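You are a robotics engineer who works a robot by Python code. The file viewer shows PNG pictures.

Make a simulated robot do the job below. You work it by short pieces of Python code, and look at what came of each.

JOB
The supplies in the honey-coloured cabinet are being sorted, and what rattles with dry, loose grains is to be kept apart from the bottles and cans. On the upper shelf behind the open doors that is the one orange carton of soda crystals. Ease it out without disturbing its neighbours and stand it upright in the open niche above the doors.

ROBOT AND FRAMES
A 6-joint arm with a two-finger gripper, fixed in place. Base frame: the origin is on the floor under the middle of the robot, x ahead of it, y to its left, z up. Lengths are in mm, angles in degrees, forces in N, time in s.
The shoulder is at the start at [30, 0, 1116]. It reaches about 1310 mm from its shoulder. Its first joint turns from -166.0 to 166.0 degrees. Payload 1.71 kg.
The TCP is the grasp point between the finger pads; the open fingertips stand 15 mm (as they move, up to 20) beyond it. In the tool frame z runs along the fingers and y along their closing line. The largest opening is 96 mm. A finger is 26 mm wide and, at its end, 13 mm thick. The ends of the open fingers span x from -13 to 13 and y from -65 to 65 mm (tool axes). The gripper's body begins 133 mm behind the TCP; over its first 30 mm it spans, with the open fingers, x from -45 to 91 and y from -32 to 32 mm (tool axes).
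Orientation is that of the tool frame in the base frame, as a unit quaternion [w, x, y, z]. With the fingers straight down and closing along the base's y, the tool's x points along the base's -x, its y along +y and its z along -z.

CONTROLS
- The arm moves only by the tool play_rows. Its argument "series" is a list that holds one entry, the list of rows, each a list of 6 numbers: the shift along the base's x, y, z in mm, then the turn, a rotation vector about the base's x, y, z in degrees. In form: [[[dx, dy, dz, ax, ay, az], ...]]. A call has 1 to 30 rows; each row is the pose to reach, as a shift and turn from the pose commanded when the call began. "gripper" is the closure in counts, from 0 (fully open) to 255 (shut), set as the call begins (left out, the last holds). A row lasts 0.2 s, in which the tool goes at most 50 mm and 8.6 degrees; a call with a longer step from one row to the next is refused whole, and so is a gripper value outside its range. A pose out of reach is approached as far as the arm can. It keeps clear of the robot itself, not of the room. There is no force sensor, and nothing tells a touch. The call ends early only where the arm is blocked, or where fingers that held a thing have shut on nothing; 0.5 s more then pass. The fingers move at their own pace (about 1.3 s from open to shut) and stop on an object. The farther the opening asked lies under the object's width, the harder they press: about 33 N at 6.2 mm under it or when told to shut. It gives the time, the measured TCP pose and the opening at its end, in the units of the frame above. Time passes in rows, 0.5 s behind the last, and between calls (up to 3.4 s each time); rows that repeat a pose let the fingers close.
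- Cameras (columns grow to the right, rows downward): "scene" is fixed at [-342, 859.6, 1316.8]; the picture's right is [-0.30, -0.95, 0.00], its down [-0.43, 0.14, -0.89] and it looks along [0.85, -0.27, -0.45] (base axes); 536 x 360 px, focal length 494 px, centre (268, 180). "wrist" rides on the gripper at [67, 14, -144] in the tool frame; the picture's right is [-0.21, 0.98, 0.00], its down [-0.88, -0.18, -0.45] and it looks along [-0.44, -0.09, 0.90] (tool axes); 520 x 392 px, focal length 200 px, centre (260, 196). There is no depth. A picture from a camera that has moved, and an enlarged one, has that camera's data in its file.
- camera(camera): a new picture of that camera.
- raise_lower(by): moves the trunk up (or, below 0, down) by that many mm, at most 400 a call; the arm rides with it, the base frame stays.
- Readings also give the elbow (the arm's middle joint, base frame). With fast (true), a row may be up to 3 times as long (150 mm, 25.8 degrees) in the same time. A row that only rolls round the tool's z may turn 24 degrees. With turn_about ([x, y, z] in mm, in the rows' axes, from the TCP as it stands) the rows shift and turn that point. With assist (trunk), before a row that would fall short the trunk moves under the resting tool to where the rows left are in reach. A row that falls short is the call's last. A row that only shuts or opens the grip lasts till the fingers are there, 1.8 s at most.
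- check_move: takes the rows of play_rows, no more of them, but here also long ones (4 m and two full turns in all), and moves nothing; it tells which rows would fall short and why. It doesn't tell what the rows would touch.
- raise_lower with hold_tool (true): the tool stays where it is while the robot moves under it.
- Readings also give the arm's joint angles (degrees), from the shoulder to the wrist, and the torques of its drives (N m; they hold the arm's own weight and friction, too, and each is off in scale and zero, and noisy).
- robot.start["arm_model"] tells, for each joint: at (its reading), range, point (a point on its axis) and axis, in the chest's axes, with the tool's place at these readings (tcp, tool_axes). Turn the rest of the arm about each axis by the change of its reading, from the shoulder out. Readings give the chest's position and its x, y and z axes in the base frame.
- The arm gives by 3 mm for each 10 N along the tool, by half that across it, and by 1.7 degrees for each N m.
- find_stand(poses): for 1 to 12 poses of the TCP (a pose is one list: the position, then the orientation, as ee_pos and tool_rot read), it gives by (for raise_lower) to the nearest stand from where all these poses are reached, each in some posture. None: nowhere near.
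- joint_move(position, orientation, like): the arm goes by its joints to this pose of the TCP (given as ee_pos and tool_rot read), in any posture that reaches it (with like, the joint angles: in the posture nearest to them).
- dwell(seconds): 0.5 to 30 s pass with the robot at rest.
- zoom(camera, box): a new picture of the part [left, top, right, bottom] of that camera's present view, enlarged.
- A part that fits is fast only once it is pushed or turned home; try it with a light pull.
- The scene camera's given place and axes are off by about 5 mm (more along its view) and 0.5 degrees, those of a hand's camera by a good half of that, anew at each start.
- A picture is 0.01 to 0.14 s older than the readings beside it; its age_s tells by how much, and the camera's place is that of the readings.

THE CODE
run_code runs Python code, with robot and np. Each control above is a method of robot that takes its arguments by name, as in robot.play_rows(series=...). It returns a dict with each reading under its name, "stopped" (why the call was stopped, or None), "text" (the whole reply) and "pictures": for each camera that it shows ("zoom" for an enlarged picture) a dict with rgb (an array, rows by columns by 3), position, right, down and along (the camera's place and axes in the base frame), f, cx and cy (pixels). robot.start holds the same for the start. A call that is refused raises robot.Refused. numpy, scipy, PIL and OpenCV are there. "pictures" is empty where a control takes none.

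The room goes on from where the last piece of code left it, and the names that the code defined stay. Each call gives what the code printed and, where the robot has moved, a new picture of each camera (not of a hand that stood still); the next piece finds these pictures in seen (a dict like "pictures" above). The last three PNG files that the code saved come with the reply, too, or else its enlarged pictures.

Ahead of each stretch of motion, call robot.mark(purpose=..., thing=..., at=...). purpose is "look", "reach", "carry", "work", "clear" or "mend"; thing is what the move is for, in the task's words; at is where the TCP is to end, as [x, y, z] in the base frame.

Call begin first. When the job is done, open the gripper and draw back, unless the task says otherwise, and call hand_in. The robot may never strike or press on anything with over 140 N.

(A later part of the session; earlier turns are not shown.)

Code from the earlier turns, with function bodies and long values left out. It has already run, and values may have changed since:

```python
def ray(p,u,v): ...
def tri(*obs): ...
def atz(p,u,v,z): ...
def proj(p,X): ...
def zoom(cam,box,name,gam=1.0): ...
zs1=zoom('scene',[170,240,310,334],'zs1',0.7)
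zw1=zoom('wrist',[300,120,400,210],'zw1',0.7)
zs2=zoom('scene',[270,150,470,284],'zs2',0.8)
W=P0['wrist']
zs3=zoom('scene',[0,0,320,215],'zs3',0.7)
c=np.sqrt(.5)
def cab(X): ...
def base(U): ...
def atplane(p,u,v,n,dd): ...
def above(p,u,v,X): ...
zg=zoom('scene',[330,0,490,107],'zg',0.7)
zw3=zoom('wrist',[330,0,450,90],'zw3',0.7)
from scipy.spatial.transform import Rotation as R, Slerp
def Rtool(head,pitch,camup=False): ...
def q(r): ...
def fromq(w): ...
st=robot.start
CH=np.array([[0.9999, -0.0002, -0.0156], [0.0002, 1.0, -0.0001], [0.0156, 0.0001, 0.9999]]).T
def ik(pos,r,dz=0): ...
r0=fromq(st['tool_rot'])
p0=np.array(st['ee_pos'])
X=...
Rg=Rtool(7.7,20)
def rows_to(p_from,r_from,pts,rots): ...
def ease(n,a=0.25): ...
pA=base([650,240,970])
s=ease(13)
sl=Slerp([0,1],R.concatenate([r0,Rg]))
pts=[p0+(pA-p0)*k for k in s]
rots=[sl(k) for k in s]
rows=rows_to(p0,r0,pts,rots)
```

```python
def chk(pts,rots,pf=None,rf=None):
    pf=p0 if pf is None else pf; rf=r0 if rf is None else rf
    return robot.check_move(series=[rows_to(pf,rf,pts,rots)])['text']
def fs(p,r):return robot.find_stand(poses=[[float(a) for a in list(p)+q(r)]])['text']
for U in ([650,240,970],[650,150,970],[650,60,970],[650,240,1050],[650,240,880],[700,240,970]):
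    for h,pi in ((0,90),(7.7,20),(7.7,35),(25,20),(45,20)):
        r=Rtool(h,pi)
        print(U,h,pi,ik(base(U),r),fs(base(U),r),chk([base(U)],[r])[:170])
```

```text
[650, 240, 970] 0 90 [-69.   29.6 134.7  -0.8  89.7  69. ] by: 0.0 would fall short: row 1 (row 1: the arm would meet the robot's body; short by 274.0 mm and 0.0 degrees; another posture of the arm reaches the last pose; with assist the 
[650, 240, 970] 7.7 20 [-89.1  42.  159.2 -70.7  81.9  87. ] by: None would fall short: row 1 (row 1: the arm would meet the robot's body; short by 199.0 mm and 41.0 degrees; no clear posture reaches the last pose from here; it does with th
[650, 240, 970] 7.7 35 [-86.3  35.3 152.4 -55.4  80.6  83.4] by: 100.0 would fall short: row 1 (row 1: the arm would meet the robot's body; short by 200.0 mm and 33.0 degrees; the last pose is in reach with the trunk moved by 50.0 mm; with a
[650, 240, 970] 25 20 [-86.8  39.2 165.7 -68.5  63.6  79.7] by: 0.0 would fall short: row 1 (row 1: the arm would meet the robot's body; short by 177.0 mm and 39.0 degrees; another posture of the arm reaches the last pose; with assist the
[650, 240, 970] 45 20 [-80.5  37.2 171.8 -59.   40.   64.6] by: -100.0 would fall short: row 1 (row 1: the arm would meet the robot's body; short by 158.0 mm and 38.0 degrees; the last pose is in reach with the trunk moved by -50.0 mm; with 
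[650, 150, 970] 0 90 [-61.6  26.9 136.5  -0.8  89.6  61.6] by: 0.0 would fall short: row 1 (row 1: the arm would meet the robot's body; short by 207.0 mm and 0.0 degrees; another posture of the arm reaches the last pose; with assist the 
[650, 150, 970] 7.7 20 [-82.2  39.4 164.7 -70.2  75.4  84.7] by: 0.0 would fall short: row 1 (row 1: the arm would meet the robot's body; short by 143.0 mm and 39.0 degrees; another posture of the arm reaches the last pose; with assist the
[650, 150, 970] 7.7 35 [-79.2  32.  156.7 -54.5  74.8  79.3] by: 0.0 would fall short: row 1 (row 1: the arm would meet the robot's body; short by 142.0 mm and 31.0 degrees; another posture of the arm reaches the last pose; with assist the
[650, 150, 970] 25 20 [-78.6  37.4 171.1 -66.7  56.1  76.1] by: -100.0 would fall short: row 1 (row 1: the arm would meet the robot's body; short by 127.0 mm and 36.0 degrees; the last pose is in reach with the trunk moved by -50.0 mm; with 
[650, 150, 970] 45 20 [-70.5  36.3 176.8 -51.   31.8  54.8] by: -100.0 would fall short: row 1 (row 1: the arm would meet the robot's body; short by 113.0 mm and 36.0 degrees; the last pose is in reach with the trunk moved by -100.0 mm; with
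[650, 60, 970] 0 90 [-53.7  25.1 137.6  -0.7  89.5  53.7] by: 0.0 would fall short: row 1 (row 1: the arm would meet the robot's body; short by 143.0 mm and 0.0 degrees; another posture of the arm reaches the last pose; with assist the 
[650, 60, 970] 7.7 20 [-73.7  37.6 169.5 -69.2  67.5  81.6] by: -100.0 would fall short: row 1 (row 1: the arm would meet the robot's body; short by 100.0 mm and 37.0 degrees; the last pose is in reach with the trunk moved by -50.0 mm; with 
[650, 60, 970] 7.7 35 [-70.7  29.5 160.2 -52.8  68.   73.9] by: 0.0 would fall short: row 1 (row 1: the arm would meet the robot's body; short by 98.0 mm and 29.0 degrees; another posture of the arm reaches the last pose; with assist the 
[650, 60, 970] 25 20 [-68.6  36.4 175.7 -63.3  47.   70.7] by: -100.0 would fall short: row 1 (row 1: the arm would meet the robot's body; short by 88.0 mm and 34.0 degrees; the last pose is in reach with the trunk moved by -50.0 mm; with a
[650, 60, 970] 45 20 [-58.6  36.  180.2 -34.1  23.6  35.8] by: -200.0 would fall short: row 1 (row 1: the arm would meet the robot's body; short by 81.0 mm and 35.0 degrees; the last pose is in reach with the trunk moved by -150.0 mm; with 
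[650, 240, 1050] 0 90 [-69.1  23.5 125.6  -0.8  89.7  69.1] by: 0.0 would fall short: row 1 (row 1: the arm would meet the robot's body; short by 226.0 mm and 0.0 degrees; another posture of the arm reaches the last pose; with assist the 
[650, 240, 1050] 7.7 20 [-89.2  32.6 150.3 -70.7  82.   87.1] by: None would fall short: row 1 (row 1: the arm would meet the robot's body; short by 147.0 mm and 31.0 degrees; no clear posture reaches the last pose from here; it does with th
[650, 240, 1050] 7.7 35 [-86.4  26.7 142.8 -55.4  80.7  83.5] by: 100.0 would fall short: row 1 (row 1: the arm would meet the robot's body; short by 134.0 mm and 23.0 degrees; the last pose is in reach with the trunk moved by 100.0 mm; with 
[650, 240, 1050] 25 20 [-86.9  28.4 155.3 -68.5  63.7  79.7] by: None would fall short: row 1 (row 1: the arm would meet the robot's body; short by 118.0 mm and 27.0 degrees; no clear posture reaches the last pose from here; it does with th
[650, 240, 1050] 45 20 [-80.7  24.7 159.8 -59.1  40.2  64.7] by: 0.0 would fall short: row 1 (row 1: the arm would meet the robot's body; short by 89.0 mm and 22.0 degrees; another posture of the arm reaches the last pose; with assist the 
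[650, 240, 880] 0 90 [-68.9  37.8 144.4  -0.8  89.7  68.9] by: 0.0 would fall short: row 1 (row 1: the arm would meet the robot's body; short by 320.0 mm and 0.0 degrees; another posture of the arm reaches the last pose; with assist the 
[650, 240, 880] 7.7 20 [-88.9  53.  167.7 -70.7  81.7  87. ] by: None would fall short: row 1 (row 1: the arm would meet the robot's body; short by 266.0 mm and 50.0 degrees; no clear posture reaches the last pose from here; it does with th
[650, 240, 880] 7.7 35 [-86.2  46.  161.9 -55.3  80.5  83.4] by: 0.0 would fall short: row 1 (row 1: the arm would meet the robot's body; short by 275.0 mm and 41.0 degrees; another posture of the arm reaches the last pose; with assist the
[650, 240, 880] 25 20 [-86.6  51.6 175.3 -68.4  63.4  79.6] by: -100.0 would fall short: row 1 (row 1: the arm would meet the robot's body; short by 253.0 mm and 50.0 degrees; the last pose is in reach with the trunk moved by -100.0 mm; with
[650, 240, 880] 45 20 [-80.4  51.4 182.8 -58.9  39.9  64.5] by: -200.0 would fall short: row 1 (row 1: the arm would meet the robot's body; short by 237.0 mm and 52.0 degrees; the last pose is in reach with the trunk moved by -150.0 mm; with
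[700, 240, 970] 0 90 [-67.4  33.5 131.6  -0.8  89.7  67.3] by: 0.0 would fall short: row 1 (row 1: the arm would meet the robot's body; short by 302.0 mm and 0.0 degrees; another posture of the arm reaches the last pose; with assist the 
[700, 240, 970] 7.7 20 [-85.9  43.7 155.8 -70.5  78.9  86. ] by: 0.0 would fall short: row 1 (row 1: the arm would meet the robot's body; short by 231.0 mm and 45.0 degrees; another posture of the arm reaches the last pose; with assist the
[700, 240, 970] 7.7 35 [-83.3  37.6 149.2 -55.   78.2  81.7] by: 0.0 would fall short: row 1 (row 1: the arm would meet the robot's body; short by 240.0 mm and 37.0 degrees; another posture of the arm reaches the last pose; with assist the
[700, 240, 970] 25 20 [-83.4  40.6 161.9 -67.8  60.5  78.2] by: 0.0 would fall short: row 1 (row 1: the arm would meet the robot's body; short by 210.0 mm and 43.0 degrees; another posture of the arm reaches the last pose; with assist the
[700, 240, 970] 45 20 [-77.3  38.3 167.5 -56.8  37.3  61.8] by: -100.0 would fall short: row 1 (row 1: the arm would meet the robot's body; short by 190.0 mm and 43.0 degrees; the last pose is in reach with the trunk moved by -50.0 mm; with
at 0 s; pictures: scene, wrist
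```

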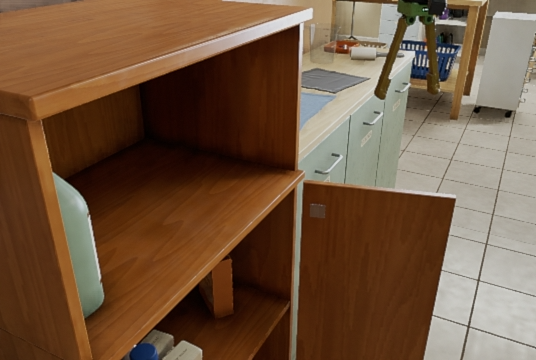

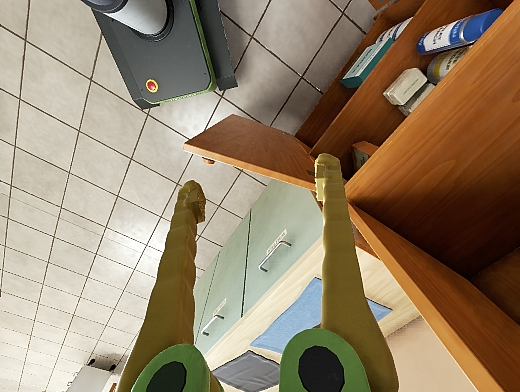

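```python
def fk(j,dz=0):
    az=-np.radians(j[0]);j2,j4=np.radians(j[1:3])
    rr=500*np.sin(j2)+460*np.sin(j4)+100;h=500*np.cos(j2)+460*np.cos(j4)
    T0=np.array([[0,0,1],[0,1,0],[-1,0,0]])
    M=R.from_euler('z',az).as_matrix()@R.from_euler('XYX',j[3:],degrees=True).as_matrix()@T0
    p=np.array([rr*np.cos(az),rr*np.sin(az),h])+252*M[:,2]+np.array([30,0,dz])
    return CH@p+np.array([16.3,0.4,1115.2]),R.from_matrix(CH@M)
j0=ik(p0,r0);print(fk(j0)[0])
for i in range(6):
    for d in (-40,-20,-8,8,20,35):
        js=[j0+np.eye(6)[i]*d*k/8 for k in range(1,9)]
        P=[fk(j) for j in js]
        print(i,d,chk([a for a,b in P],[b for a,b in P])[:200])
```

```text
[ 436.34047265  331.86135159 1051.61656335]
0 -40 every row is in reach
0 -20 every row is in reach
0 -8 every row is in reach
0 8 every row is in reach
0 20 every row is in reach
0 35 every row is in reach
1 -40 every row is in reach
1 -20 every row is in reach
1 -8 every row is in reach
1 8 every row is in reach
1 20 every row is in reach
1 35 every row is in reach
2 -40 every row is in reach
2 -20 every row is in reach
2 -8 every row is in reach
2 8 every row is in reach
2 20 every row is in reach
2 35 every row is in reach
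3 -40 every row is in reach
3 -20 every row is in reach
3 -8 every row is in reach
3 8 every row is in reach
3 20 every row is in reach
3 35 every row is in reach
4 -40 every row is in reach
4 -20 every row is in reach
4 -8 every row is in reach
4 8 every row is in reach
4 20 every row is in reach
4 35 would fall short: row 7, 8 (row 7: joint 5 at its end (1 is at the shoulder); short by 19.0 mm and 5.0 degrees; no clear posture reaches the last pose from here; it does with the tool turned by [10.0,
5 -40 every row is in reach
5 -20 every row is in reach
5 -8 every row is in reach
5 8 every row is in reach
5 20 every row is in reach
5 35 every row is in reach
at 0 s; pictures: scene, wrist
```

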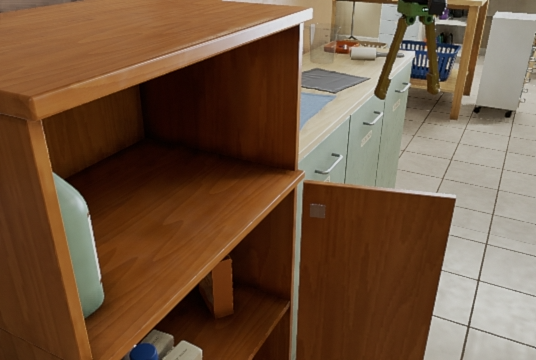

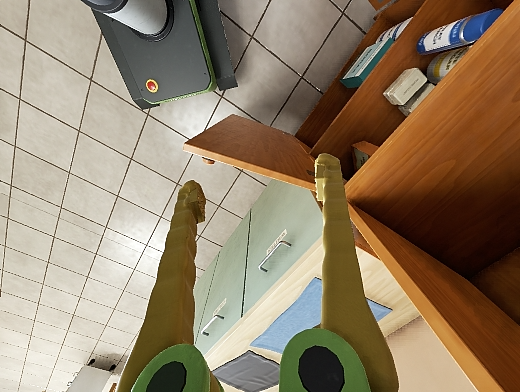

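```python
import time
t=time.time()
for U,r in (([650,60,970],r0),([650,240,970],r0),([650,240,1050],r0),([650,240,970],Rg),([650,150,970],Rg),([650,150,970],Rtool(7.7,35))):
    for n in (1,10,25):
        sl=Slerp([0,1],R.concatenate([r0,r]))
        s=np.arange(1,n+1)/n
        pts=[p0+(base(U)-p0)*k for k in s];rots=[sl(k) for k in s]
        tx=chk(pts,rots)
        import re
        m=re.search(r'\(row (\d+)',tx)
        print(U,n,tx[:230], ik(pts[int(m.group(1))-1],rots[int(m.group(1))-1]) if m else '')
print(time.time()-t)
print(robot.check_move(series=[rows]))
```

```text
[650, 60, 970] 1 would fall short: row 1 (row 1: the arm would meet the robot's body; short by 143.0 mm and 0.0 degrees; another posture of the arm reaches the last pose; with assist the robot looks for a place from which the rows are in reach) [-53.6  25.1 137.6  -0.6  89.4  53.6]
[650, 60, 970] 10 would fall short: row 3, 4, 5, 6, 7, 8, 9, 10 (row 3: the arm would meet the robot's body; short by 13.0 mm and 0.0 degrees; another posture of the arm reaches the last pose; with assist the robot looks for a place from which the  [-45.   12.4 133.7  -0.5  89.4  45. ]
[650, 60, 970] 25 would fall short: row 7, 8, 9, 10, 11, 12, 13, 14, 15, 16, 17, 18, 19, 20, 21, 22, 23, 24, 25 (row 7: the arm would meet the robot's body; short by 8.0 mm and 0.0 degrees; another posture of the arm reaches the last pose; with ass [-44.7  12.1 133.5  -0.5  89.4  44.7]
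[650, 240, 970] 1 would fall short: row 1 (row 1: the arm would meet the robot's body; short by 274.0 mm and 0.0 degrees; another posture of the arm reaches the last pose; with assist the robot looks for a place from which the rows are in reach) [-68.9  29.6 134.7  -0.7  89.6  68.9]
[650, 240, 970] 10 would fall short: row 3, 4, 5, 6, 7, 8, 9, 10 (row 3: the arm would meet the robot's body; short by 37.0 mm and 0.0 degrees; another posture of the arm reaches the last pose; with assist the robot looks for a place from which the  [-50.7  12.7 133.7  -0.5  89.4  50.7]
[650, 240, 970] 25 would fall short: row 6, 7, 8, 9, 10, 11, 12, 13, 14, 15, 16, 17, 18, 19, 20, 21, 22, 23, 24, 25 (row 6: the arm would meet the robot's body; short by 14.0 mm and 0.0 degrees; another posture of the arm reaches the last pose; with [-48.8  11.5 133.2  -0.5  89.4  48.8]
[650, 240, 1050] 1 would fall short: row 1 (row 1: the arm would meet the robot's body; short by 226.0 mm and 0.0 degrees; another posture of the arm reaches the last pose; with assist the robot looks for a place from which the rows are in reach) [-69.   23.4 125.6  -0.7  89.6  69. ]
[650, 240, 1050] 10 would fall short: row 4, 5, 6, 7, 8, 9, 10 (row 4: the arm would meet the robot's body; short by 30.0 mm and 0.0 degrees; another posture of the arm reaches the last pose; with assist the robot looks for a place from which the row [-53.9  12.1 129.9  -0.6  89.4  53.8]
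[650, 240, 1050] 25 would fall short: row 9, 10, 11, 12, 13, 14, 15, 16, 17, 18, 19, 20, 21, 22, 23, 24, 25 (row 9: the arm would meet the robot's body; short by 15.0 mm and 0.0 degrees; another posture of the arm reaches the last pose; with assist t [-52.6  11.5 130.1  -0.5  89.4  52.6]
[650, 240, 970] 1 would fall short: row 1 (row 1: the arm would meet the robot's body; short by 199.0 mm and 41.0 degrees; no clear posture reaches the last pose from here; it does with the tool turned by [5.0, 1.0, 14.0] degrees about the base axe [-89.1  42.  159.2 -70.7  81.9  87. ]
[650, 240, 970] 10 would fall short: row 5, 6, 7, 8, 9, 10 (row 5: the arm would meet the robot's body; short by 27.0 mm and 6.0 degrees; no clear posture reaches the last pose from here; it does with the tool turned by [5.0, 1.0, 14.0] degrees abou [-69.8  15.4 145.  -33.1  75.2  70.7]
[650, 240, 970] 25 would fall short: row 11, 12, 13, 14, 15, 16, 17, 18, 19, 20, 21, 22, 23, 24, 25 (row 11: the arm would meet the robot's body; short by 7.0 mm and 1.0 degrees; no clear posture reaches the last pose from here; it does with the too [-66.6  13.  142.8 -28.4  75.3  67.2]
[650, 150, 970] 1 would fall short: row 1 (row 1: the arm would meet the robot's body; short by 143.0 mm and 39.0 degrees; another posture of the arm reaches the last pose; with assist the robot looks for a place from which the rows are in reach) [-82.2  39.4 164.7 -70.2  75.4  84.7]
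[650, 150, 970] 10 would fall short: row 5, 6, 7, 8, 9, 10 (row 5: the arm would meet the robot's body; short by 13.0 mm and 4.0 degrees; another posture of the arm reaches the last pose; with assist the robot looks for a place from which the rows a [-64.9  13.8 145.6 -31.9  72.6  66.4]
[650, 150, 970] 25 would fall short: row 12, 13, 14, 15, 16, 17, 18, 19, 20, 21, 22, 23, 24, 25 (row 12: the arm would meet the robot's body; short by 8.0 mm and 2.0 degrees; another posture of the arm reaches the last pose; with assist the robot lo [-64.   13.1 144.8 -30.3  72.8  65.3]
[650, 150, 970] 1 would fall short: row 1 (row 1: the arm would meet the robot's body; short by 142.0 mm and 31.0 degrees; another posture of the arm reaches the last pose; with assist the robot looks for a place from which the rows are in reach) [-79.2  32.  156.7 -54.5  74.8  79.3]
[650, 150, 970] 10 would fall short: row 5, 6, 7, 8, 9, 10 (row 5: the arm would meet the robot's body; short by 10.0 mm and 2.0 degrees; another posture of the arm reaches the last pose; with assist the robot looks for a place from which the rows a [-62.1  13.  142.3 -24.2  74.8  61.8]
[650, 150, 970] 25 would fall short: row 12, 13, 14, 15, 16, 17, 18, 19, 20, 21, 22, 23, 24, 25 (row 12: the arm would meet the robot's body; short by 5.0 mm and 1.0 degrees; another posture of the arm reaches the last pose; with assist the robot lo [-61.3  12.5 141.7 -23.1  75.1  60.9]
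6.872049808502197
{'stopped': None, 'text': "would fall short: row 6, 7, 8, 9, 10, 11, 12, 13 (row 6: the arm would meet the robot's body; short by 10.0 mm and 2.0 degrees; no clear posture reaches the last pose from here; it does with the tool turned by [5.0, 1.0, 14.0] degrees about the base axes; with assist the robot looks for a place from which the rows are in reach)", 'would fall short': "row 6, 7, 8, 9, 10, 11, 12, 13 (row 6: the arm would meet the robot's body; short by 10.0 mm and 2.0 degrees; no clear posture reaches the last pose from here; it does with the tool turned by [5.0, 1.0, 14.0] degrees about the base axes; with assist the robot looks for a place from which the rows are in reach)", 'pictures': {}}
at 0 s; pictures: scene, wrist
```

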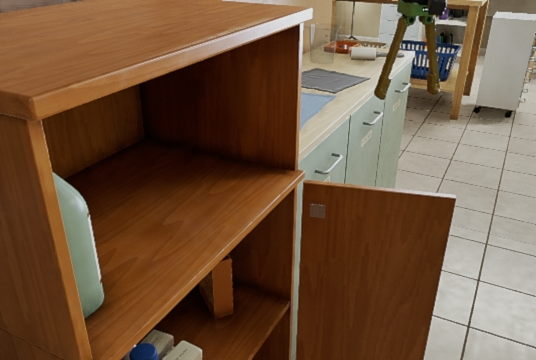

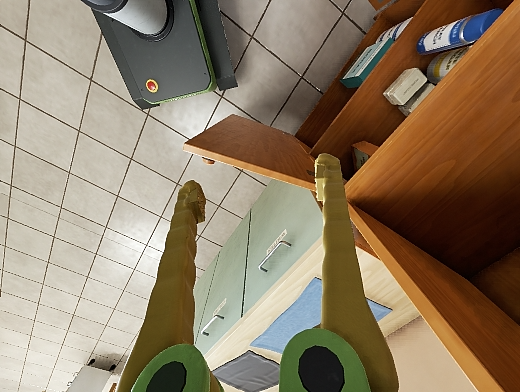

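```python
def jchk(way,ns):
    js=[];a=j0
    for b,n in zip(way,ns):
        b=np.array(b,float)
        js+=[a+(b-a)*k/n for k in range(1,n+1)];a=b
    P=[fk(j) for j in js]
    tx=chk([a for a,b in P],[b for a,b in P])
    m=re.search(r'\(row (\d+): ([^;]*);([^;]*)',tx)
    if not m:return 'ok'
    return f"{js[int(m.group(1))-1].round(1)} {m.group(2)} {m.group(3)} | {tx.split('(')[0][18:]}"
def J(j1,j2,j4):return [j1,j2,j4,j0[3],j0[4],j0[5]]
for j1 in (-20,-30,-40,-45,-50,-60,-70,-80,-90):
    print('j1',j1,jchk([J(j1,7,131),J(j1,45,131)],[8,20]))
for j2 in (0,9,12,15,20,25,30,40,50):
    print('j2',j2,jchk([J(-40.5,j2,131),J(-100,j2,131)],[8,20]))
```

```text
j1 -20 ok
j1 -30 ok
j1 -40 ok
j1 -45 [-45.   12.7 131.   -0.4  89.3  40.5] the arm would meet the robot's body  short by 16.0 mm and 0.0 degrees | row 11, 12, 13, 14, 15, 16, 17, 18, 19, 20, 21, 22, 23, 24, 25, 26, 27, 28 
j1 -50 [-50.   12.7 131.   -0.4  89.3  40.5] the arm would meet the robot's body  short by 18.0 mm and 0.0 degrees | row 11, 12, 13, 14, 15, 16, 17, 18, 19, 20, 21, 22, 23, 24, 25, 26, 27, 28 
j1 -60 [-60.   12.7 131.   -0.4  89.3  40.5] the arm would meet the robot's body  short by 7.0 mm and 0.0 degrees | row 11, 12, 13, 14, 15, 16, 17, 18, 19, 20, 21, 22, 23, 24, 25, 26, 27, 28 
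j1 -70 [-70.   14.6 131.   -0.4  89.3  40.5] the arm would meet the robot's body  short by 19.0 mm and 0.0 degrees | row 12, 13, 14, 15, 16, 17, 18, 19, 20, 21, 22, 23, 24, 25, 26, 27, 28 
j1 -80 [-80.   12.7 131.   -0.4  89.3  40.5] the arm would meet the robot's body  short by 3.0 mm and 0.0 degrees | row 11, 12, 13, 14, 15, 16, 17, 18, 19, 20, 21, 22, 23, 24, 25, 26, 27, 28 
j1 -90 [-90.    7.  131.   -0.4  89.3  40.5] the arm would meet the robot's body  short by 35.0 mm and 4.0 degrees | row 8, 9, 10, 11, 12, 13, 14, 15, 16, 17, 18, 19, 20, 21, 22, 23, 24, 25, 26, 27, 28 
j2 0 [-88.1   0.  131.   -0.4  89.3  40.5] the arm would meet the robot's body  short by 19.0 mm and 2.0 degrees | row 24, 25, 26, 27, 28 
j2 9 [-88.1   9.  131.   -0.4  89.3  40.5] the arm would meet the robot's body  short by 22.0 mm and 2.0 degrees | row 24, 25, 26, 27, 28 
j2 12 [-46.4  12.  131.   -0.4  89.3  40.5] the arm would meet the robot's body  short by 31.0 mm and 3.0 degrees | row 10, 11, 12, 13, 14, 15, 16, 17, 18, 19, 20, 21, 22, 23, 24, 25, 26, 27, 28 
j2 15 [-43.5  15.  131.   -0.4  89.3  40.5] the arm would meet the robot's body  short by 6.0 mm and 1.0 degrees | row 9, 10, 11, 12, 13, 14, 15, 16, 17, 18, 19, 20, 21, 22, 23, 24, 25, 26, 27, 28 
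j2 20 [-82.2  20.  131.   -0.4  89.3  40.5] the arm would meet the robot's body  short by 4.0 mm and 0.0 degrees | row 22, 23, 24, 25, 26, 27, 28 
j2 25 [-82.2  25.  131.   -0.4  89.3  40.5] the arm would meet the robot's body  short by 4.0 mm and 0.0 degrees | row 22, 23, 24, 25, 26, 27, 28 
j2 30 [-82.2  30.  131.   -0.4  89.3  40.5] the arm would meet the robot's body  short by 5.0 mm and 0.0 degrees | row 22, 23, 24, 25, 26, 27, 28 
j2 40 [-88.1  40.  131.   -0.4  89.3  40.5] the arm would meet the robot's body  short by 13.0 mm and 1.0 degrees | row 24, 25, 26, 27, 28 
j2 50 [-88.1  50.  131.   -0.4  89.3  40.5] the arm would meet the robot's body  short by 14.0 mm and 1.0 degrees | row 24, 25, 26, 27, 28
at 0 s; pictures: scene, wrist
```

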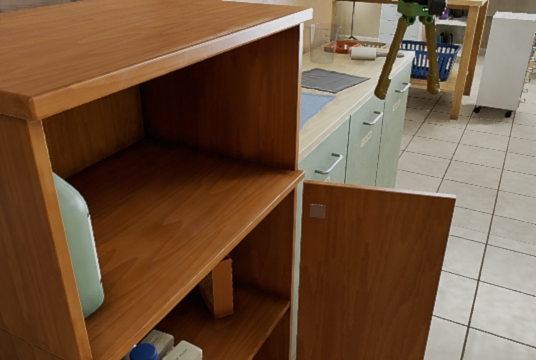

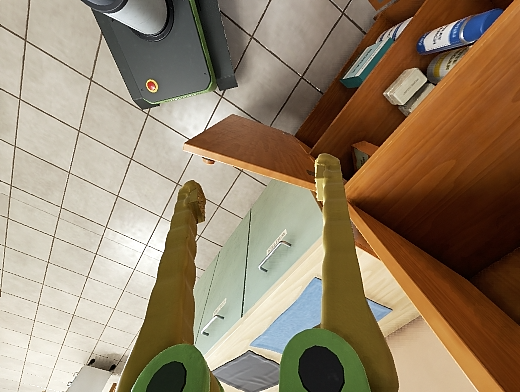

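```python
for j4 in (120,140,150,163):
    for j2 in (14,16,18,20,24,30,36,44,55,65):
        print(j4,j2,jchk([J(-38,j2,j4),J(-90,j2,j4)],[4,26])[:95])
```

```text
120 14 [-44.   14.  120.   -0.4  89.3  40.5] the arm would meet the robot's body  short by 16.0 mm and
120 16 [-46.   16.  120.   -0.4  89.3  40.5] the arm would meet the robot's body  short by 25.0 mm and
120 18 [-56.   18.  120.   -0.4  89.3  40.5] the arm would meet the robot's body  short by 6.0 mm and 
120 20 [-84.   20.  120.   -0.4  89.3  40.5] the arm would meet the robot's body  short by 26.0 mm and
120 24 [-82.   24.  120.   -0.4  89.3  40.5] the arm would meet the robot's body  short by 3.0 mm and 
120 30 [-84.   30.  120.   -0.4  89.3  40.5] the arm would meet the robot's body  short by 30.0 mm and
120 36 [-88.   36.  120.   -0.4  89.3  40.5] the arm would meet the robot's body  short by 17.0 mm and
120 44 [-88.   44.  120.   -0.4  89.3  40.5] the arm would meet the robot's body  short by 11.0 mm and
120 55 [-88.   55.  120.   -0.4  89.3  40.5] the arm would meet the robot's body  short by 14.0 mm and
120 65 [-88.   65.  120.   -0.4  89.3  40.5] the arm would meet the robot's body  short by 15.0 mm and
140 14 [-44.   14.  140.   -0.4  89.3  40.5] the arm would meet the robot's body  short by 13.0 mm and
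140 16 [-46.   16.  140.   -0.4  89.3  40.5] the arm would meet the robot's body  short by 21.0 mm and
140 18 [-56.   18.  140.   -0.4  89.3  40.5] the arm would meet the robot's body  short by 11.0 mm and
140 20 [-84.   20.  140.   -0.4  89.3  40.5] the arm would meet the robot's body  short by 24.0 mm and
140 24 [-84.   24.  140.   -0.4  89.3  40.5] the arm would meet the robot's body  short by 25.0 mm and
140 30 [-84.   30.  140.   -0.4  89.3  40.5] the arm would meet the robot's body  short by 26.0 mm and
140 36 [-88.   36.  140.   -0.4  89.3  40.5] the arm would meet the robot's body  short by 19.0 mm and
140 44 [-88.   44.  140.   -0.4  89.3  40.5] the arm would meet the robot's body  short by 9.0 mm and 
140 55 [-88.   55.  140.   -0.4  89.3  40.5] the arm would meet the robot's body  short by 11.0 mm and
140 65 [-88.   65.  140.   -0.4  89.3  40.5] the arm would meet the robot's body  short by 13.0 mm and
150 14 [-44.   14.  150.   -0.4  89.3  40.5] the arm would meet the robot's body  short by 11.0 mm and
150 16 [-46.   16.  150.   -0.4  89.3  40.5] the arm would meet the robot's body  short by 18.0 mm and
150 18 [-56.   18.  150.   -0.4  89.3  40.5] the arm would meet the robot's body  short by 12.0 mm and
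150 20 [-84.   20.  150.   -0.4  89.3  40.5] the arm would meet the robot's body  short by 21.0 mm and
150 24 [-84.   24.  150.   -0.4  89.3  40.5] the arm would meet the robot's body  short by 22.0 mm and
150 30 [-84.   30.  150.   -0.4  89.3  40.5] the arm would meet the robot's body  short by 24.0 mm and
150 36 [-88.   36.  150.   -0.4  89.3  40.5] the arm would meet the robot's body  short by 18.0 mm and
150 44 [-88.   44.  150.   -0.4  89.3  40.5] the arm would meet the robot's body  short by 10.0 mm and
150 55 [-88.   55.  150.   -0.4  89.3  40.5] the arm would meet the robot's body  short by 10.0 mm and
150 65 [-88.   65.  150.   -0.4  89.3  40.5] the arm would meet the robot's body  short by 12.0 mm and
163 14 [-44.   14.  163.   -0.4  89.3  40.5] the arm would meet the robot's body  short by 9.0 mm and 
163 16 [-46.   16.  163.   -0.4  89.3  40.5] the arm would meet the robot's body  short by 16.0 mm and
163 18 [-54.   18.  163.   -0.4  89.3  40.5] the arm would meet the robot's body  short by 11.0 mm and
163 20 [-84.   20.  163.   -0.4  89.3  40.5] the arm would meet the robot's body  short by 17.0 mm and
163 24 [-84.   24.  163.   -0.4  89.3  40.5] the arm would meet the robot's body  short by 19.0 mm and
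163 30 [-82.   30.  163.   -0.4  89.3  40.5] the arm would meet the robot's body  short by 3.0 mm and 
163 36 [-88.   36.  163.   -0.4  89.3  40.5] the arm would meet the robot's body  short by 18.0 mm and
163 44 [-88.   44.  163.   -0.4  89.3  40.5] the arm would meet the robot's body  short by 9.0 mm and 
163 55 [-88.   55.  163.   -0.4  89.3  40.5] the arm would meet the robot's body  short by 10.0 mm and
163 65 [-88.   65.  163.   -0.4  89.3  40.5] the arm would meet the robot's body  short by 11.0 mm and
at 0 s; pictures: scene, wrist
```

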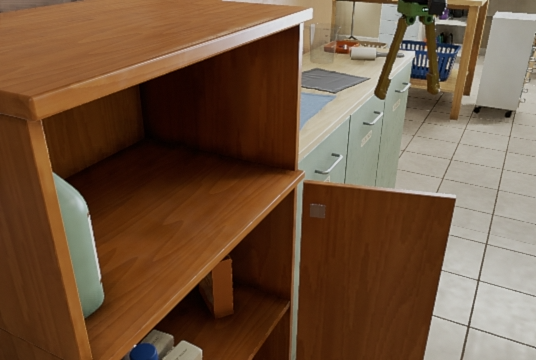

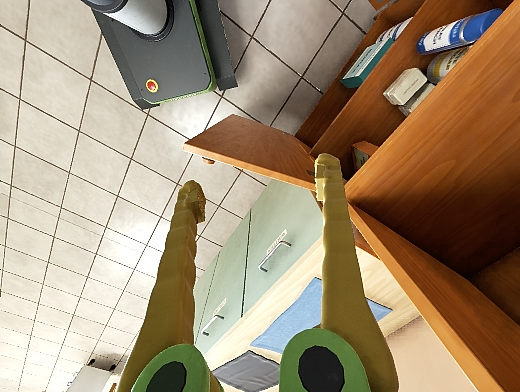

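```python
Rg=Rtool(7.7,27)
pA=base([650,115,955]);jA=ik(pA,Rg);print(jA)
def bez(C,t):
    C=[np.array(a,float) for a in C]
    while len(C)>1:C=[a+(b-a)*t for a,b in zip(C,C[1:])]
    return C[0]
jB=j0+(jA-j0)*np.array([-.14,.85,.55,.25,.25,0.05])
def resample(fn,vmax=32,wmax=6.0,a=0.25):
    T=np.linspace(0,1,301);P=[fn(t) for t in T]
    d=[max(np.linalg.norm(b[0]-a_[0])/vmax,np.degrees((b[1]*a_[1].inv()).magnitude())/wmax) for a_,b in zip(P,P[1:])]
    L=np.r_[0,np.cumsum(d)];n=int(np.ceil(L[-1]/(1-2*a*(1-2/np.pi))))
    out=[fn(t) for t in np.interp(ease(n,a)*L[-1],L,T)]
    return [o[0] for o in out],[o[1] for o in out]
pts,rots=resample(lambda t:fk(bez([j0,jB,jA],t)))
tips=np.array([[x,y,18] for x in(-13,13) for y in(-65,65)])
for p,r in zip(pts,rots):
    T=np.array([cab(p+r.apply(a)) for a in tips]);print(cab(p),ik(p,r),T[:,0].max(),T[:,2].min())
print(chk(pts,rots))
for U in ([650,115,695],[700,115,670],[750,110,635],[800,110,605],[850,89,580],[929,28,555]):
    print(U,ik(base(U),Rg,-260))
for U in ([650,115,965],[780,135,965],[900,150,930]):
    print(U,ik(base(U),Rg,0))
```

```text
[-77.8  36.9 164.6 -62.5  72.3  80.9]
[ 546.5  -77.  1048. ] [-40.4   7.7 131.4  -0.8  89.2  40.6] 601.8 1029.8
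[ 555.6  -85.6 1037.4] [-40.1   9.6 132.7  -2.   88.9  40.8] 611.2 1018.2
[ 569.   -97.7 1020.3] [-39.9  12.4 134.9  -4.2  88.3  41.4] 625.3 999.3
[ 585.  -109.9  998.1] [-40.2  15.9 137.8  -7.4  87.4  42.6] 641.9 974.7
[ 601.9 -118.3  973.2] [-41.4  19.8 141.2 -11.8  86.2  44.6] 659.6 946.8
[ 618.6 -118.5  949.1] [-43.7  23.7 144.9 -17.3  84.7  47.6] 677.2 919.7
[ 632.2 -109.7  932.1] [-46.8  26.8 148.2 -22.9  83.1  51.1] 691.6 900.5
[643.1 -93.8 921.5] [-50.2  29.3 151.  -28.4  81.6  54.8] 703.5 888.8
[651.8 -72.6 916.5] [-53.9  31.2 153.6 -33.8  80.2  58.5] 712.8 883.5
[658.1 -47.2 915.9] [-57.8  32.8 155.9 -39.   78.7  62.3] 719.7 883.7
[661.9 -18.6 918.9] [-61.8  34.  158.  -44.   77.4  66.1] 723.7 888.2
[663.2  12.  924.8] [-65.7  35.  159.8 -48.8  76.1  69.8] 724.7 896.1
[662.   42.3 932.4] [-69.4  35.7 161.4 -53.1  74.9  73.3] 722.7 906.1
[658.8  70.9 940.7] [-72.8  36.3 162.7 -56.9  73.8  76.4] 718.3 916.9
[654.7  94.2 948.1] [-75.5  36.6 163.8 -59.9  73.   78.8] 713.0 926.4
[651.4 109.4 953.2] [-77.2  36.8 164.4 -61.9  72.5  80.4] 708.7 932.9
[650.1 114.6 955. ] [-77.8  36.9 164.6 -62.5  72.3  80.9] 707.0 935.2
every row is in reach
[650, 115, 695] [-77.4  36.9 164.5 -62.4  71.9  80.6]
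[700, 115, 670] [-74.6  41.8 163.3 -62.   69.5  79.3]
[750, 110, 635] [-71.9  47.7 162.5 -61.4  67.   77.9]
[800, 110, 605] [-69.8  52.9 160.4 -61.   65.2  76.8]
[850, 89, 580] [-66.5  57.2 158.2 -60.2  62.3  75. ]
[929, 28, 555] [-59.9  62.3 153.6 -58.2  56.6  71. ]
[650, 115, 965] [-77.8  35.5 163.3 -62.5  72.3  80.9]
[780, 135, 965] [-73.1  41.4 152.3 -61.7  68.1  78.5]
[900, 150, 930] [-69.8  51.8 144.7 -61.   65.2  76.8]
at 0 s; pictures: scene, wrist
```

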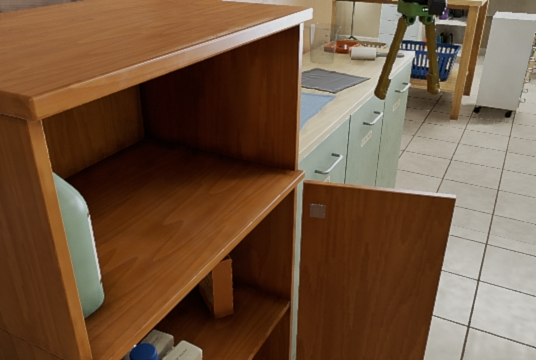

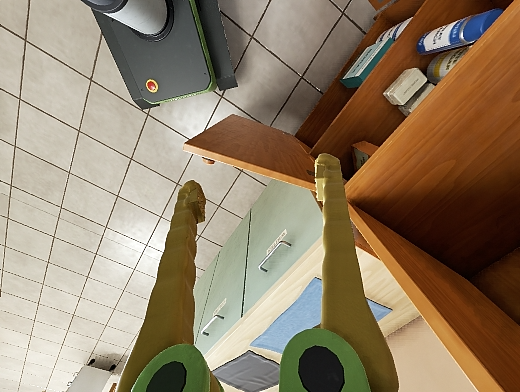

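```python
pA=base([650,115,965]);jA=ik(pA,Rg)
jB=j0+(jA-j0)*np.array([-.14,.88,.57,.2,.25,0.05])
pts,rots=resample(lambda t:fk(bez([j0,jB,jA],t)))
tx=chk(pts,rots);print(tx)
if tx.startswith('every'):
    robot.mark(purpose='reach',thing='orange carton of soda crystals',at=[float(a) for a in pA])
    res=robot.play_rows(series=[rows_to(p0,r0,pts,rots)],gripper=0);print(res['text'])
    pc,rc=pts[-1],rots[-1]
    print(pc,q(rc))
```

```text
every row is in reach
time_s: 4.5
ee_pos: [376.4, 540.7, 967.3]
tool_rot: [0.522, -0.055, 0.851, 0.034]
gripper_width: 95.8
joint angles: [-78.2, 35.1, 0.0, 162.9, -62.6, 72.7, 81.2]
joint torques: [2.08, -38.23, 0.44, -4.53, -1.73, 0.06, -0.23]
elbow: [89.1, 281.3, 1521.5]
joints allow a turn about the tool's z of: [90.0, -250.0]
trunk travel left (down, up): [-283.0, 107.0]
chest position: [16.1, 0.4, 1115.2]
chest axes: [[0.9999, -0.0002, -0.0154], [0.0002, 1.0, 0.0], [0.0154, 0.0, 0.9999]]
[378.87126906 540.93428591 965.07734545] [0.5214556770520059, -0.05660434537117793, 0.8506841749933596, 0.03487634400566856]
at 5 s; pictures: scene, wrist
```

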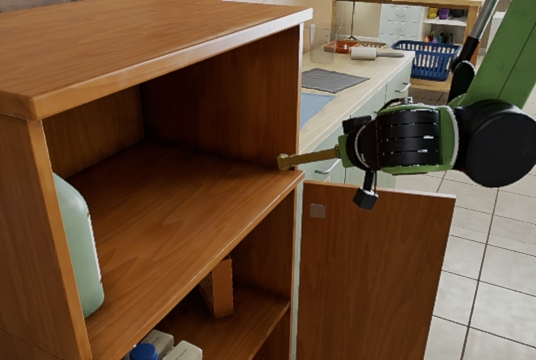

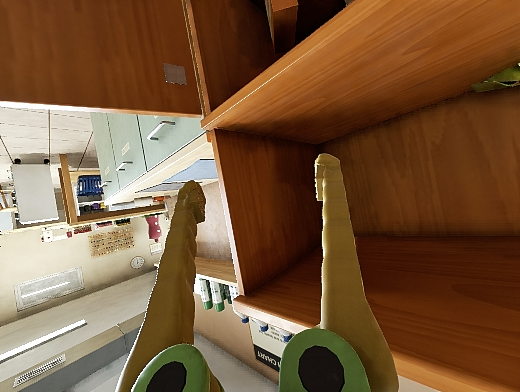

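```python
W1=seen['wrist'];S1=seen['scene']
print({a:b for a,b in W1.items() if a!='rgb'})
zn=zoom('wrist',[160,0,520,272],'zn',0.7)
za=zoom('scene',[260,30,536,215],'za',0.7)
for uv in [(473,88),(519,85),(319,144),(215,129),(202,124),(355,1)]:print(uv,cab(atz(W1,*uv,827)))
```

```text
{'position': array([217.1, 535.2, 973.6]), 'right': array([-0.0367,  0.9822,  0.1843]), 'down': array([ 0.0238, -0.1836,  0.9827]), 'along': array([ 0.9991,  0.0405, -0.0167]), 'f': 199.5, 'cx': 260.0, 'cy': 196.0, 'age_s': 0.035}
zn (1040, 784) 575.0 290.6 565.0
za (1072, 720) 1920.8 31.0 583.4
(473, 88) [1161.   296.1  827. ]
(519, 85) [1285.3  378.2  827. ]
(319, 144) [1178.1  -61.4  827. ]
(215, 129) [766.9 -73.8 827. ]
(202, 124) [732.6 -62.9 827. ]
(355, 1) [723.8 193.3 827. ]
at 5 s; pictures: zn.png, za.png
```

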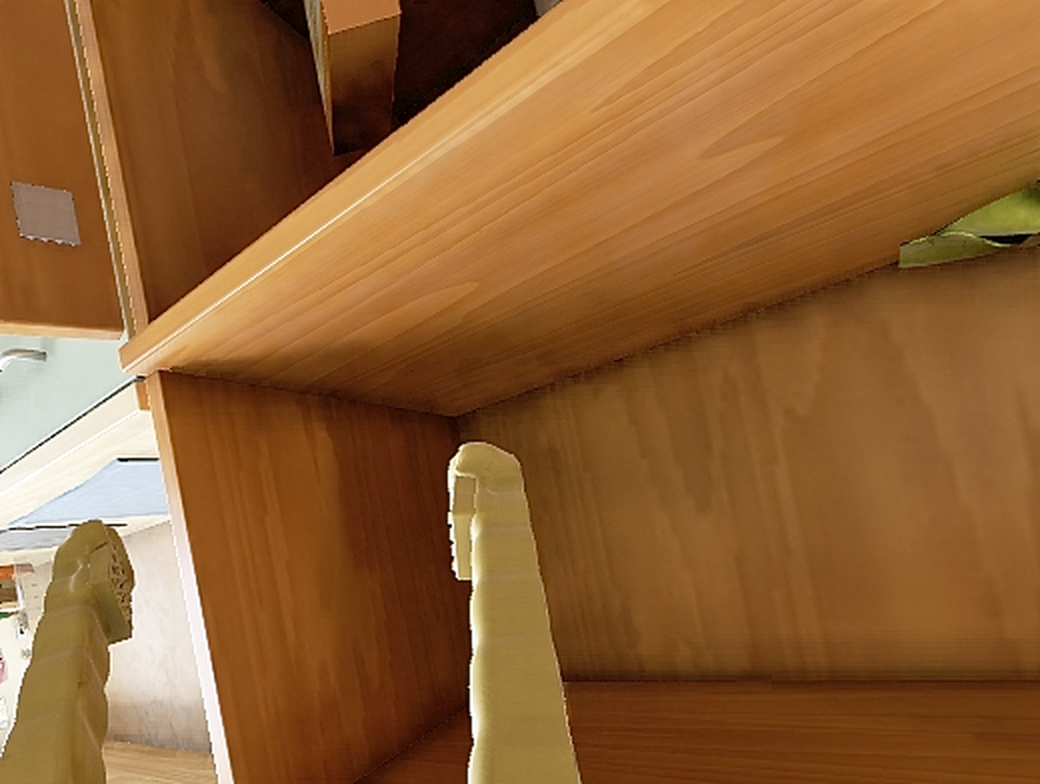

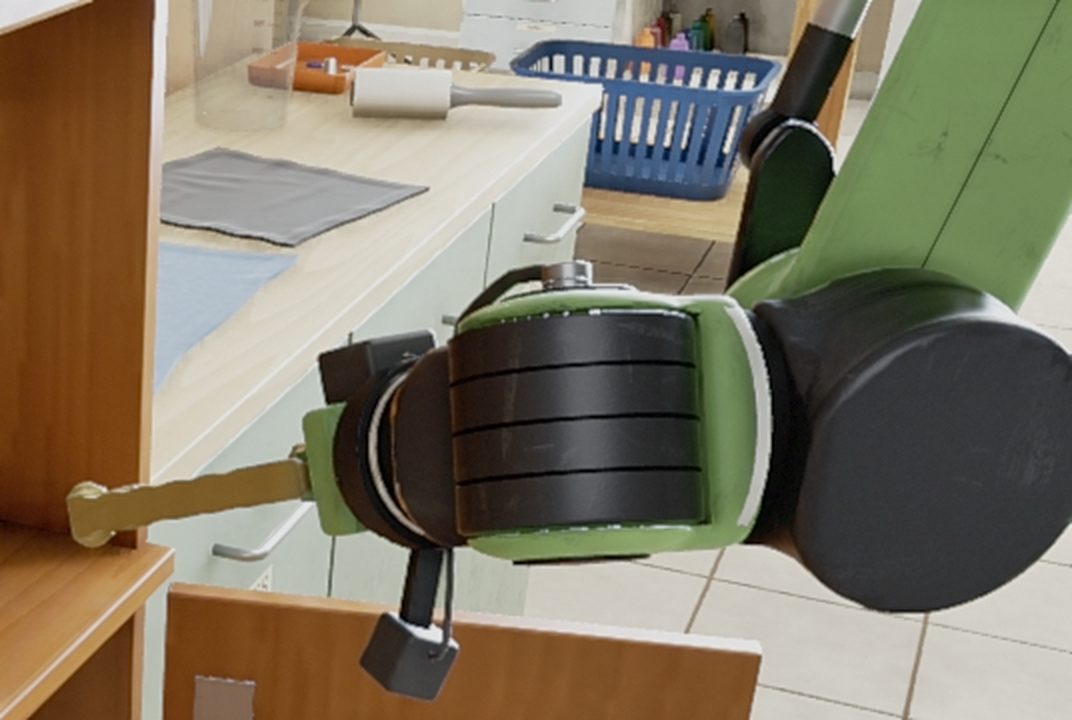

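```python
wc=np.array(res['ee_pos'])-252*fromq(res['tool_rot']).as_matrix()[:,2]
az=np.radians(78.2);er=np.array([np.cos(az),np.sin(az),0]);el=np.array([-np.sin(az),np.cos(az),0])
print(proj(za,wc),proj(za,wc-100*er))
for off in (0,-30,-50,-70,-90):
    X=atplane(za,745,143,el,wc@el+off)-wc;print(off,round(X@er),round(X[2]))
robot.mark(purpose='reach',thing='orange carton of soda crystals',at=[float(pc[0]),float(pc[1]),float(pc[2]-260)])
res=robot.raise_lower(by=-260);print(res['text'])
```

```text
[591.93793856 428.68139886] [886.80749386 417.00312786]
0 -36 92
-30 -50 84
-50 -60 79
-70 -70 74
-90 -80 69
time_s: 8.3
ee_pos: [376.8, 541.8, 707.4]
tool_rot: [0.522, -0.055, 0.851, 0.034]
gripper_width: 95.8
joint angles: [-77.8, 35.2, 0.0, 162.8, -62.5, 72.4, 81.0]
joint torques: [1.29, -38.05, 0.69, -4.17, -1.69, -0.07, -0.1]
elbow: [92.8, 280.1, 1265.2]
trunk travel left (down, up): [-23.0, 367.0]
chest position: [13.0, -1.0, 856.8]
chest axes: [[0.9999, -0.0001, -0.0155], [0.0001, 1.0, -0.0001], [0.0155, 0.0001, 0.9999]]
at 8 s; pictures: scene, wrist
```

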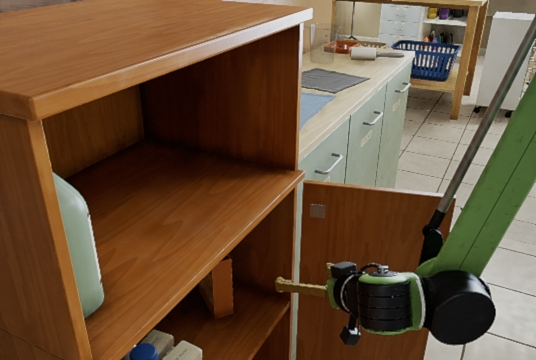

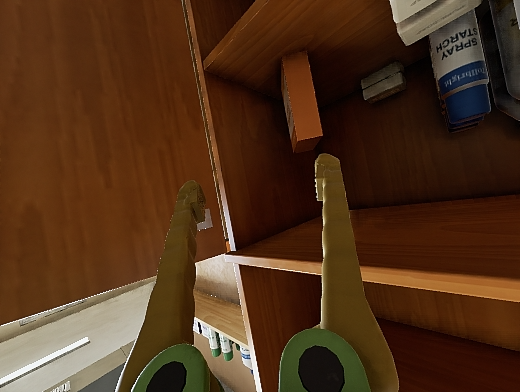

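```python
W2=seen['wrist']
zc=zoom('wrist',[230,40,380,160],'zc',0.6)
zd=zoom('wrist',[170,0,520,280],'zd',0.55)
```

```text
zc (1040, 784) 1303.2 226.0 1019.2
zd (1040, 784) 558.6 312.0 548.8
at 8 s; pictures: zc.png, zd.png
```

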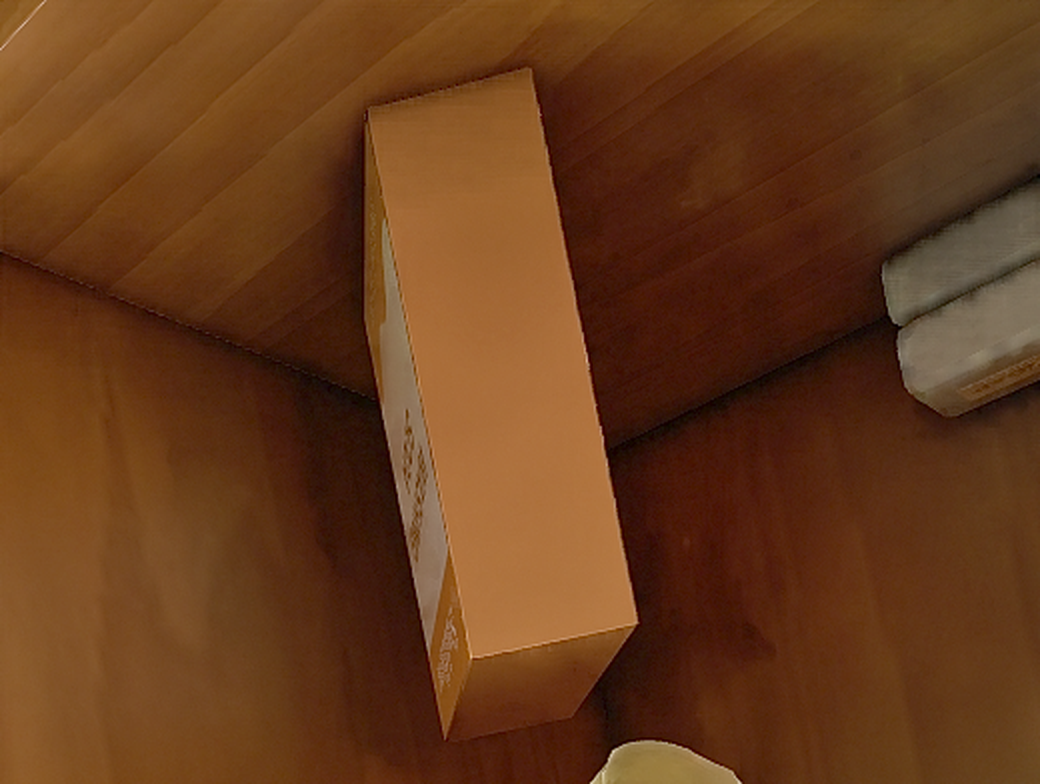

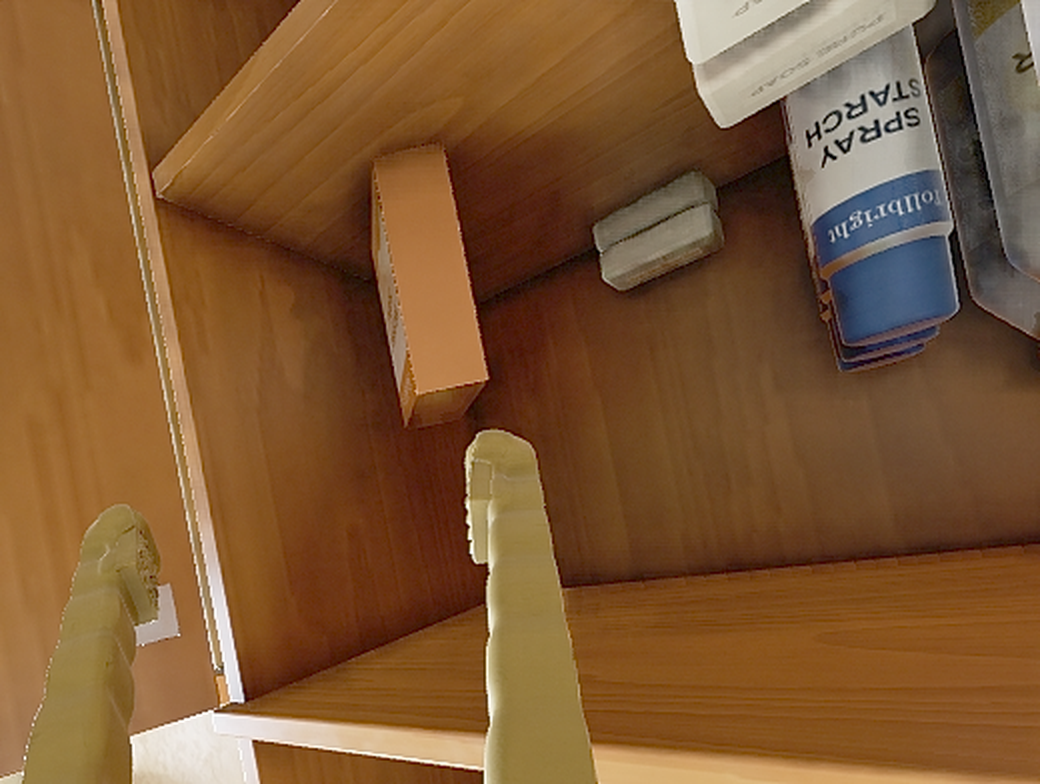

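```python
from scipy.optimize import least_squares
def corner(b,f,l,t):
    x,y,z,h,L,Wd,H=b;h=np.radians(h)
    return np.array([x,y,z])+f*L*np.array([np.cos(h),np.sin(h),0])+l*Wd/2*np.array([-np.sin(h),np.cos(h),0])+np.array([0,0,t*H])
def adj(p,e):
    M=np.c_[p['right'],p['down'],p['along']];o=dict(p)
    o['position']=p['position']+M@e[:3];M=M@R.from_rotvec(e[3:],degrees=True).as_matrix()
    o['right'],o['down'],o['along']=M.T;return o
obs=[('s',zs1,(0,1,0),343,607),('s',zs1,(0,-1,0),484,563),('s',zs1,(1,1,0),224,393),('s',zs1,(0,-1,1),469,141),
('w',zw1,(0,1,0),641,180),('w',zw1,(0,-1,0),527,219),
('w',zn,(0,-1,1),328,34),('w',zn,(0,1,1),401,13),('w',zn,(1,-1,1),333,155),
('w',zc,(0,-1,0),368,108),('w',zc,(0,1,0),531,67),('w',zc,(0,-1,1),471,658),('w',zc,(0,1,1),638,623),('w',zc,(1,-1,1),445,741),('w',zc,(1,1,1),573,716),('w',zc,(1,-1,0),364,318)]
lm={'shelf':[('s',zs1,914,465),('w',zw1,170,299),('w',zd,160,195)],
'niche':[('s',zs2,136,113),('w',zw1,497,702),('w',zn,159,371)],
'back':[('s',zs3,487,462),('w',W,1402/3,838/3),('w',zn,457,416)],
'door':[('s',zs2,997,260),('w',W,551/3,432/3)],
'hinge':[('s',zs2,294,366),('w',zw1,137,432),('w',zn,11,182)],
'ceil':[('s',zs3,1004,82)],
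}
del lm['ceil']
names=list(lm);L0=np.concatenate([tri(*[o[1:] for o in lm[n]])[0] for n in names])
def resid(x):
    b=x[:7];E={'s':x[7:13],'w':x[13:19]};r=[]
    for k,p,cn,u,v in obs:
        r+=list((proj(adj(p,E[k]),corner(b,*cn))-[u,v])/p['f']/0.0015)
    for i,n in enumerate(names):
        for k,p,u,v in lm[n]:r+=list((proj(adj(p,E[k]),x[19+3*i:22+3*i])-[u,v])/p['f']/0.0025)
    r+=list(E['s']/[5,5,8,.5,.5,.5])+list(E['w']/[3,3,4,.3,.3,.3])
    return np.array(r)
x0=np.r_[596,672,452,7.7,119,48,170,np.zeros(12),L0]
sol=least_squares(resid,x0);x=sol.x;sd=np.sqrt(np.diag(np.linalg.inv(sol.jac.T@sol.jac)))
print(x[:7].round(1),sd[:7].round(1));print(x[7:19].round(2));print(np.abs(sol.fun).max(),sol.cost)
for i,n in enumerate(names):print(n,cab(x[19+3*i:22+3*i]))
zdd=adj(zd,x[13:19])
print('lip underside',cab(atplane(zdd,245,702,[-c,c,0],-78)))
print('soap2',cab(atz(zdd,722,127,508)),cab(atz(zdd,693,65,508)),'soap back',cab(atz(zdd,595,228,452)),cab(atz(zdd,698,170,452)),'spray',cab(atz(zdd,842,342,655)))
```

```text
[598.4 666.6 448.1   7.6 118.3  49.5 169.5] [1.8 3.1 1.5 0.2 1.2 0.4 0.5]
[ 1.27  0.77  0.04 -0.08  0.33 -0.25  1.02  2.19 -0.46 -0.2  -0.27  0.01]
1.052819432996721 3.826679952589892
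shelf [774.7 -80.8 447.3]
niche [770.  -82.1 826.2]
back [1203.8  -81.8  824.6]
door [ 427.6 -170.1  800.9]
hinge [696.4 -93.4 716.9]
lip underside [765.7 -78.  803.9]
soap2 [970.8 210.8 508. ] [894.4 207.4 508. ] soap back [1149.5   98.3  452. ] [1138.4  184.1  452. ] spray [954.2 241.9 655. ]
at 8 s; pictures: none, as the robot has not moved
```

```python
box=x[:7].copy();Ew=x[13:19].copy();Es=x[7:13].copy()
hd=np.array([np.cos(np.radians(box[3])),np.sin(np.radians(box[3])),0])
pG=box[:3]+42*hd+[0,0,105]
pP=box[:3]-42*hd+[0,0,125]
pn=np.array(res['ee_pos']);rn=fromq(res['tool_rot'])
C=[pn,pn+[35,55,-35],pP-60*hd+[0,0,22],pP]
pts,rots=resample(lambda t:(bez(C,t),rn),vmax=30)
for p,r in zip(pts,rots):print(cab(p),ik(p,r,-259))
tx=chk(pts,rots,pn,rn);print(tx)
if tx.startswith('every'):
    robot.mark(purpose='reach',thing='orange carton of soda crystals',at=[float(a) for a in pG])
    res=robot.play_rows(series=[rows_to(pn,rn,pts,rots)]);print(res['text'],pP)
    ze=zoom('wrist',[110,0,430,280],'ze',0.6)
```

```text
[656.5 118.  703.5] [-77.4  36.2 162.8 -62.5  72.1  80.8]
[674.8 120.4 692.6] [-76.5  38.4 162.6 -62.4  71.3  80.4]
[698.5 121.1 677.5] [-75.3  41.2 162.3 -62.2  70.3  79.8]
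[722.5 119.9 661.6] [-74.   43.9 162.  -62.   69.1  79.2]
[746.2 116.9 645.6] [-72.7  46.6 161.6 -61.7  67.9  78.5]
[769.7 112.3 629.7] [-71.3  49.2 161.1 -61.4  66.7  77.8]
[793.  106.1 614. ] [-69.8  51.7 160.5 -61.1  65.5  77. ]
[816.2  98.1 598.9] [-68.4  54.1 159.8 -60.8  64.2  76.2]
[838.5  87.9 585.2] [-66.8  56.3 159.  -60.4  62.8  75.4]
[855.1  78.1 576. ] [-65.5  57.8 158.4 -60.1  61.7  74.6]
[861.1  73.7 573.1] [-65.   58.3 158.1 -59.9  61.3  74.4]
every row is in reach
time_s: 10.9
ee_pos: [556.6, 662.6, 574.0]
tool_rot: [0.522, -0.055, 0.851, 0.034]
gripper_width: 95.8
joint angles: [-65.2, 58.2, 0.0, 157.9, -59.9, 61.3, 74.4]
joint torques: [2.14, -53.75, -0.34, -6.04, -1.45, -0.05, -0.21]
elbow: [208.3, 383.5, 1121.3]
joints allow a turn about the tool's z of: [90.0, -240.0]
trunk travel left (down, up): [-23.0, 367.0]
chest position: [13.0, -1.0, 856.7]
chest axes: [[0.9999, 0.0, -0.0156], [0.0, 1.0, -0.0001], [0.0156, 0.0001, 0.9999]] [556.77413854 661.05129018 573.1026243 ]
ze (1040, 784) 558.6 492.0 548.8
at 11 s; pictures: scene, wrist, ze.png
```

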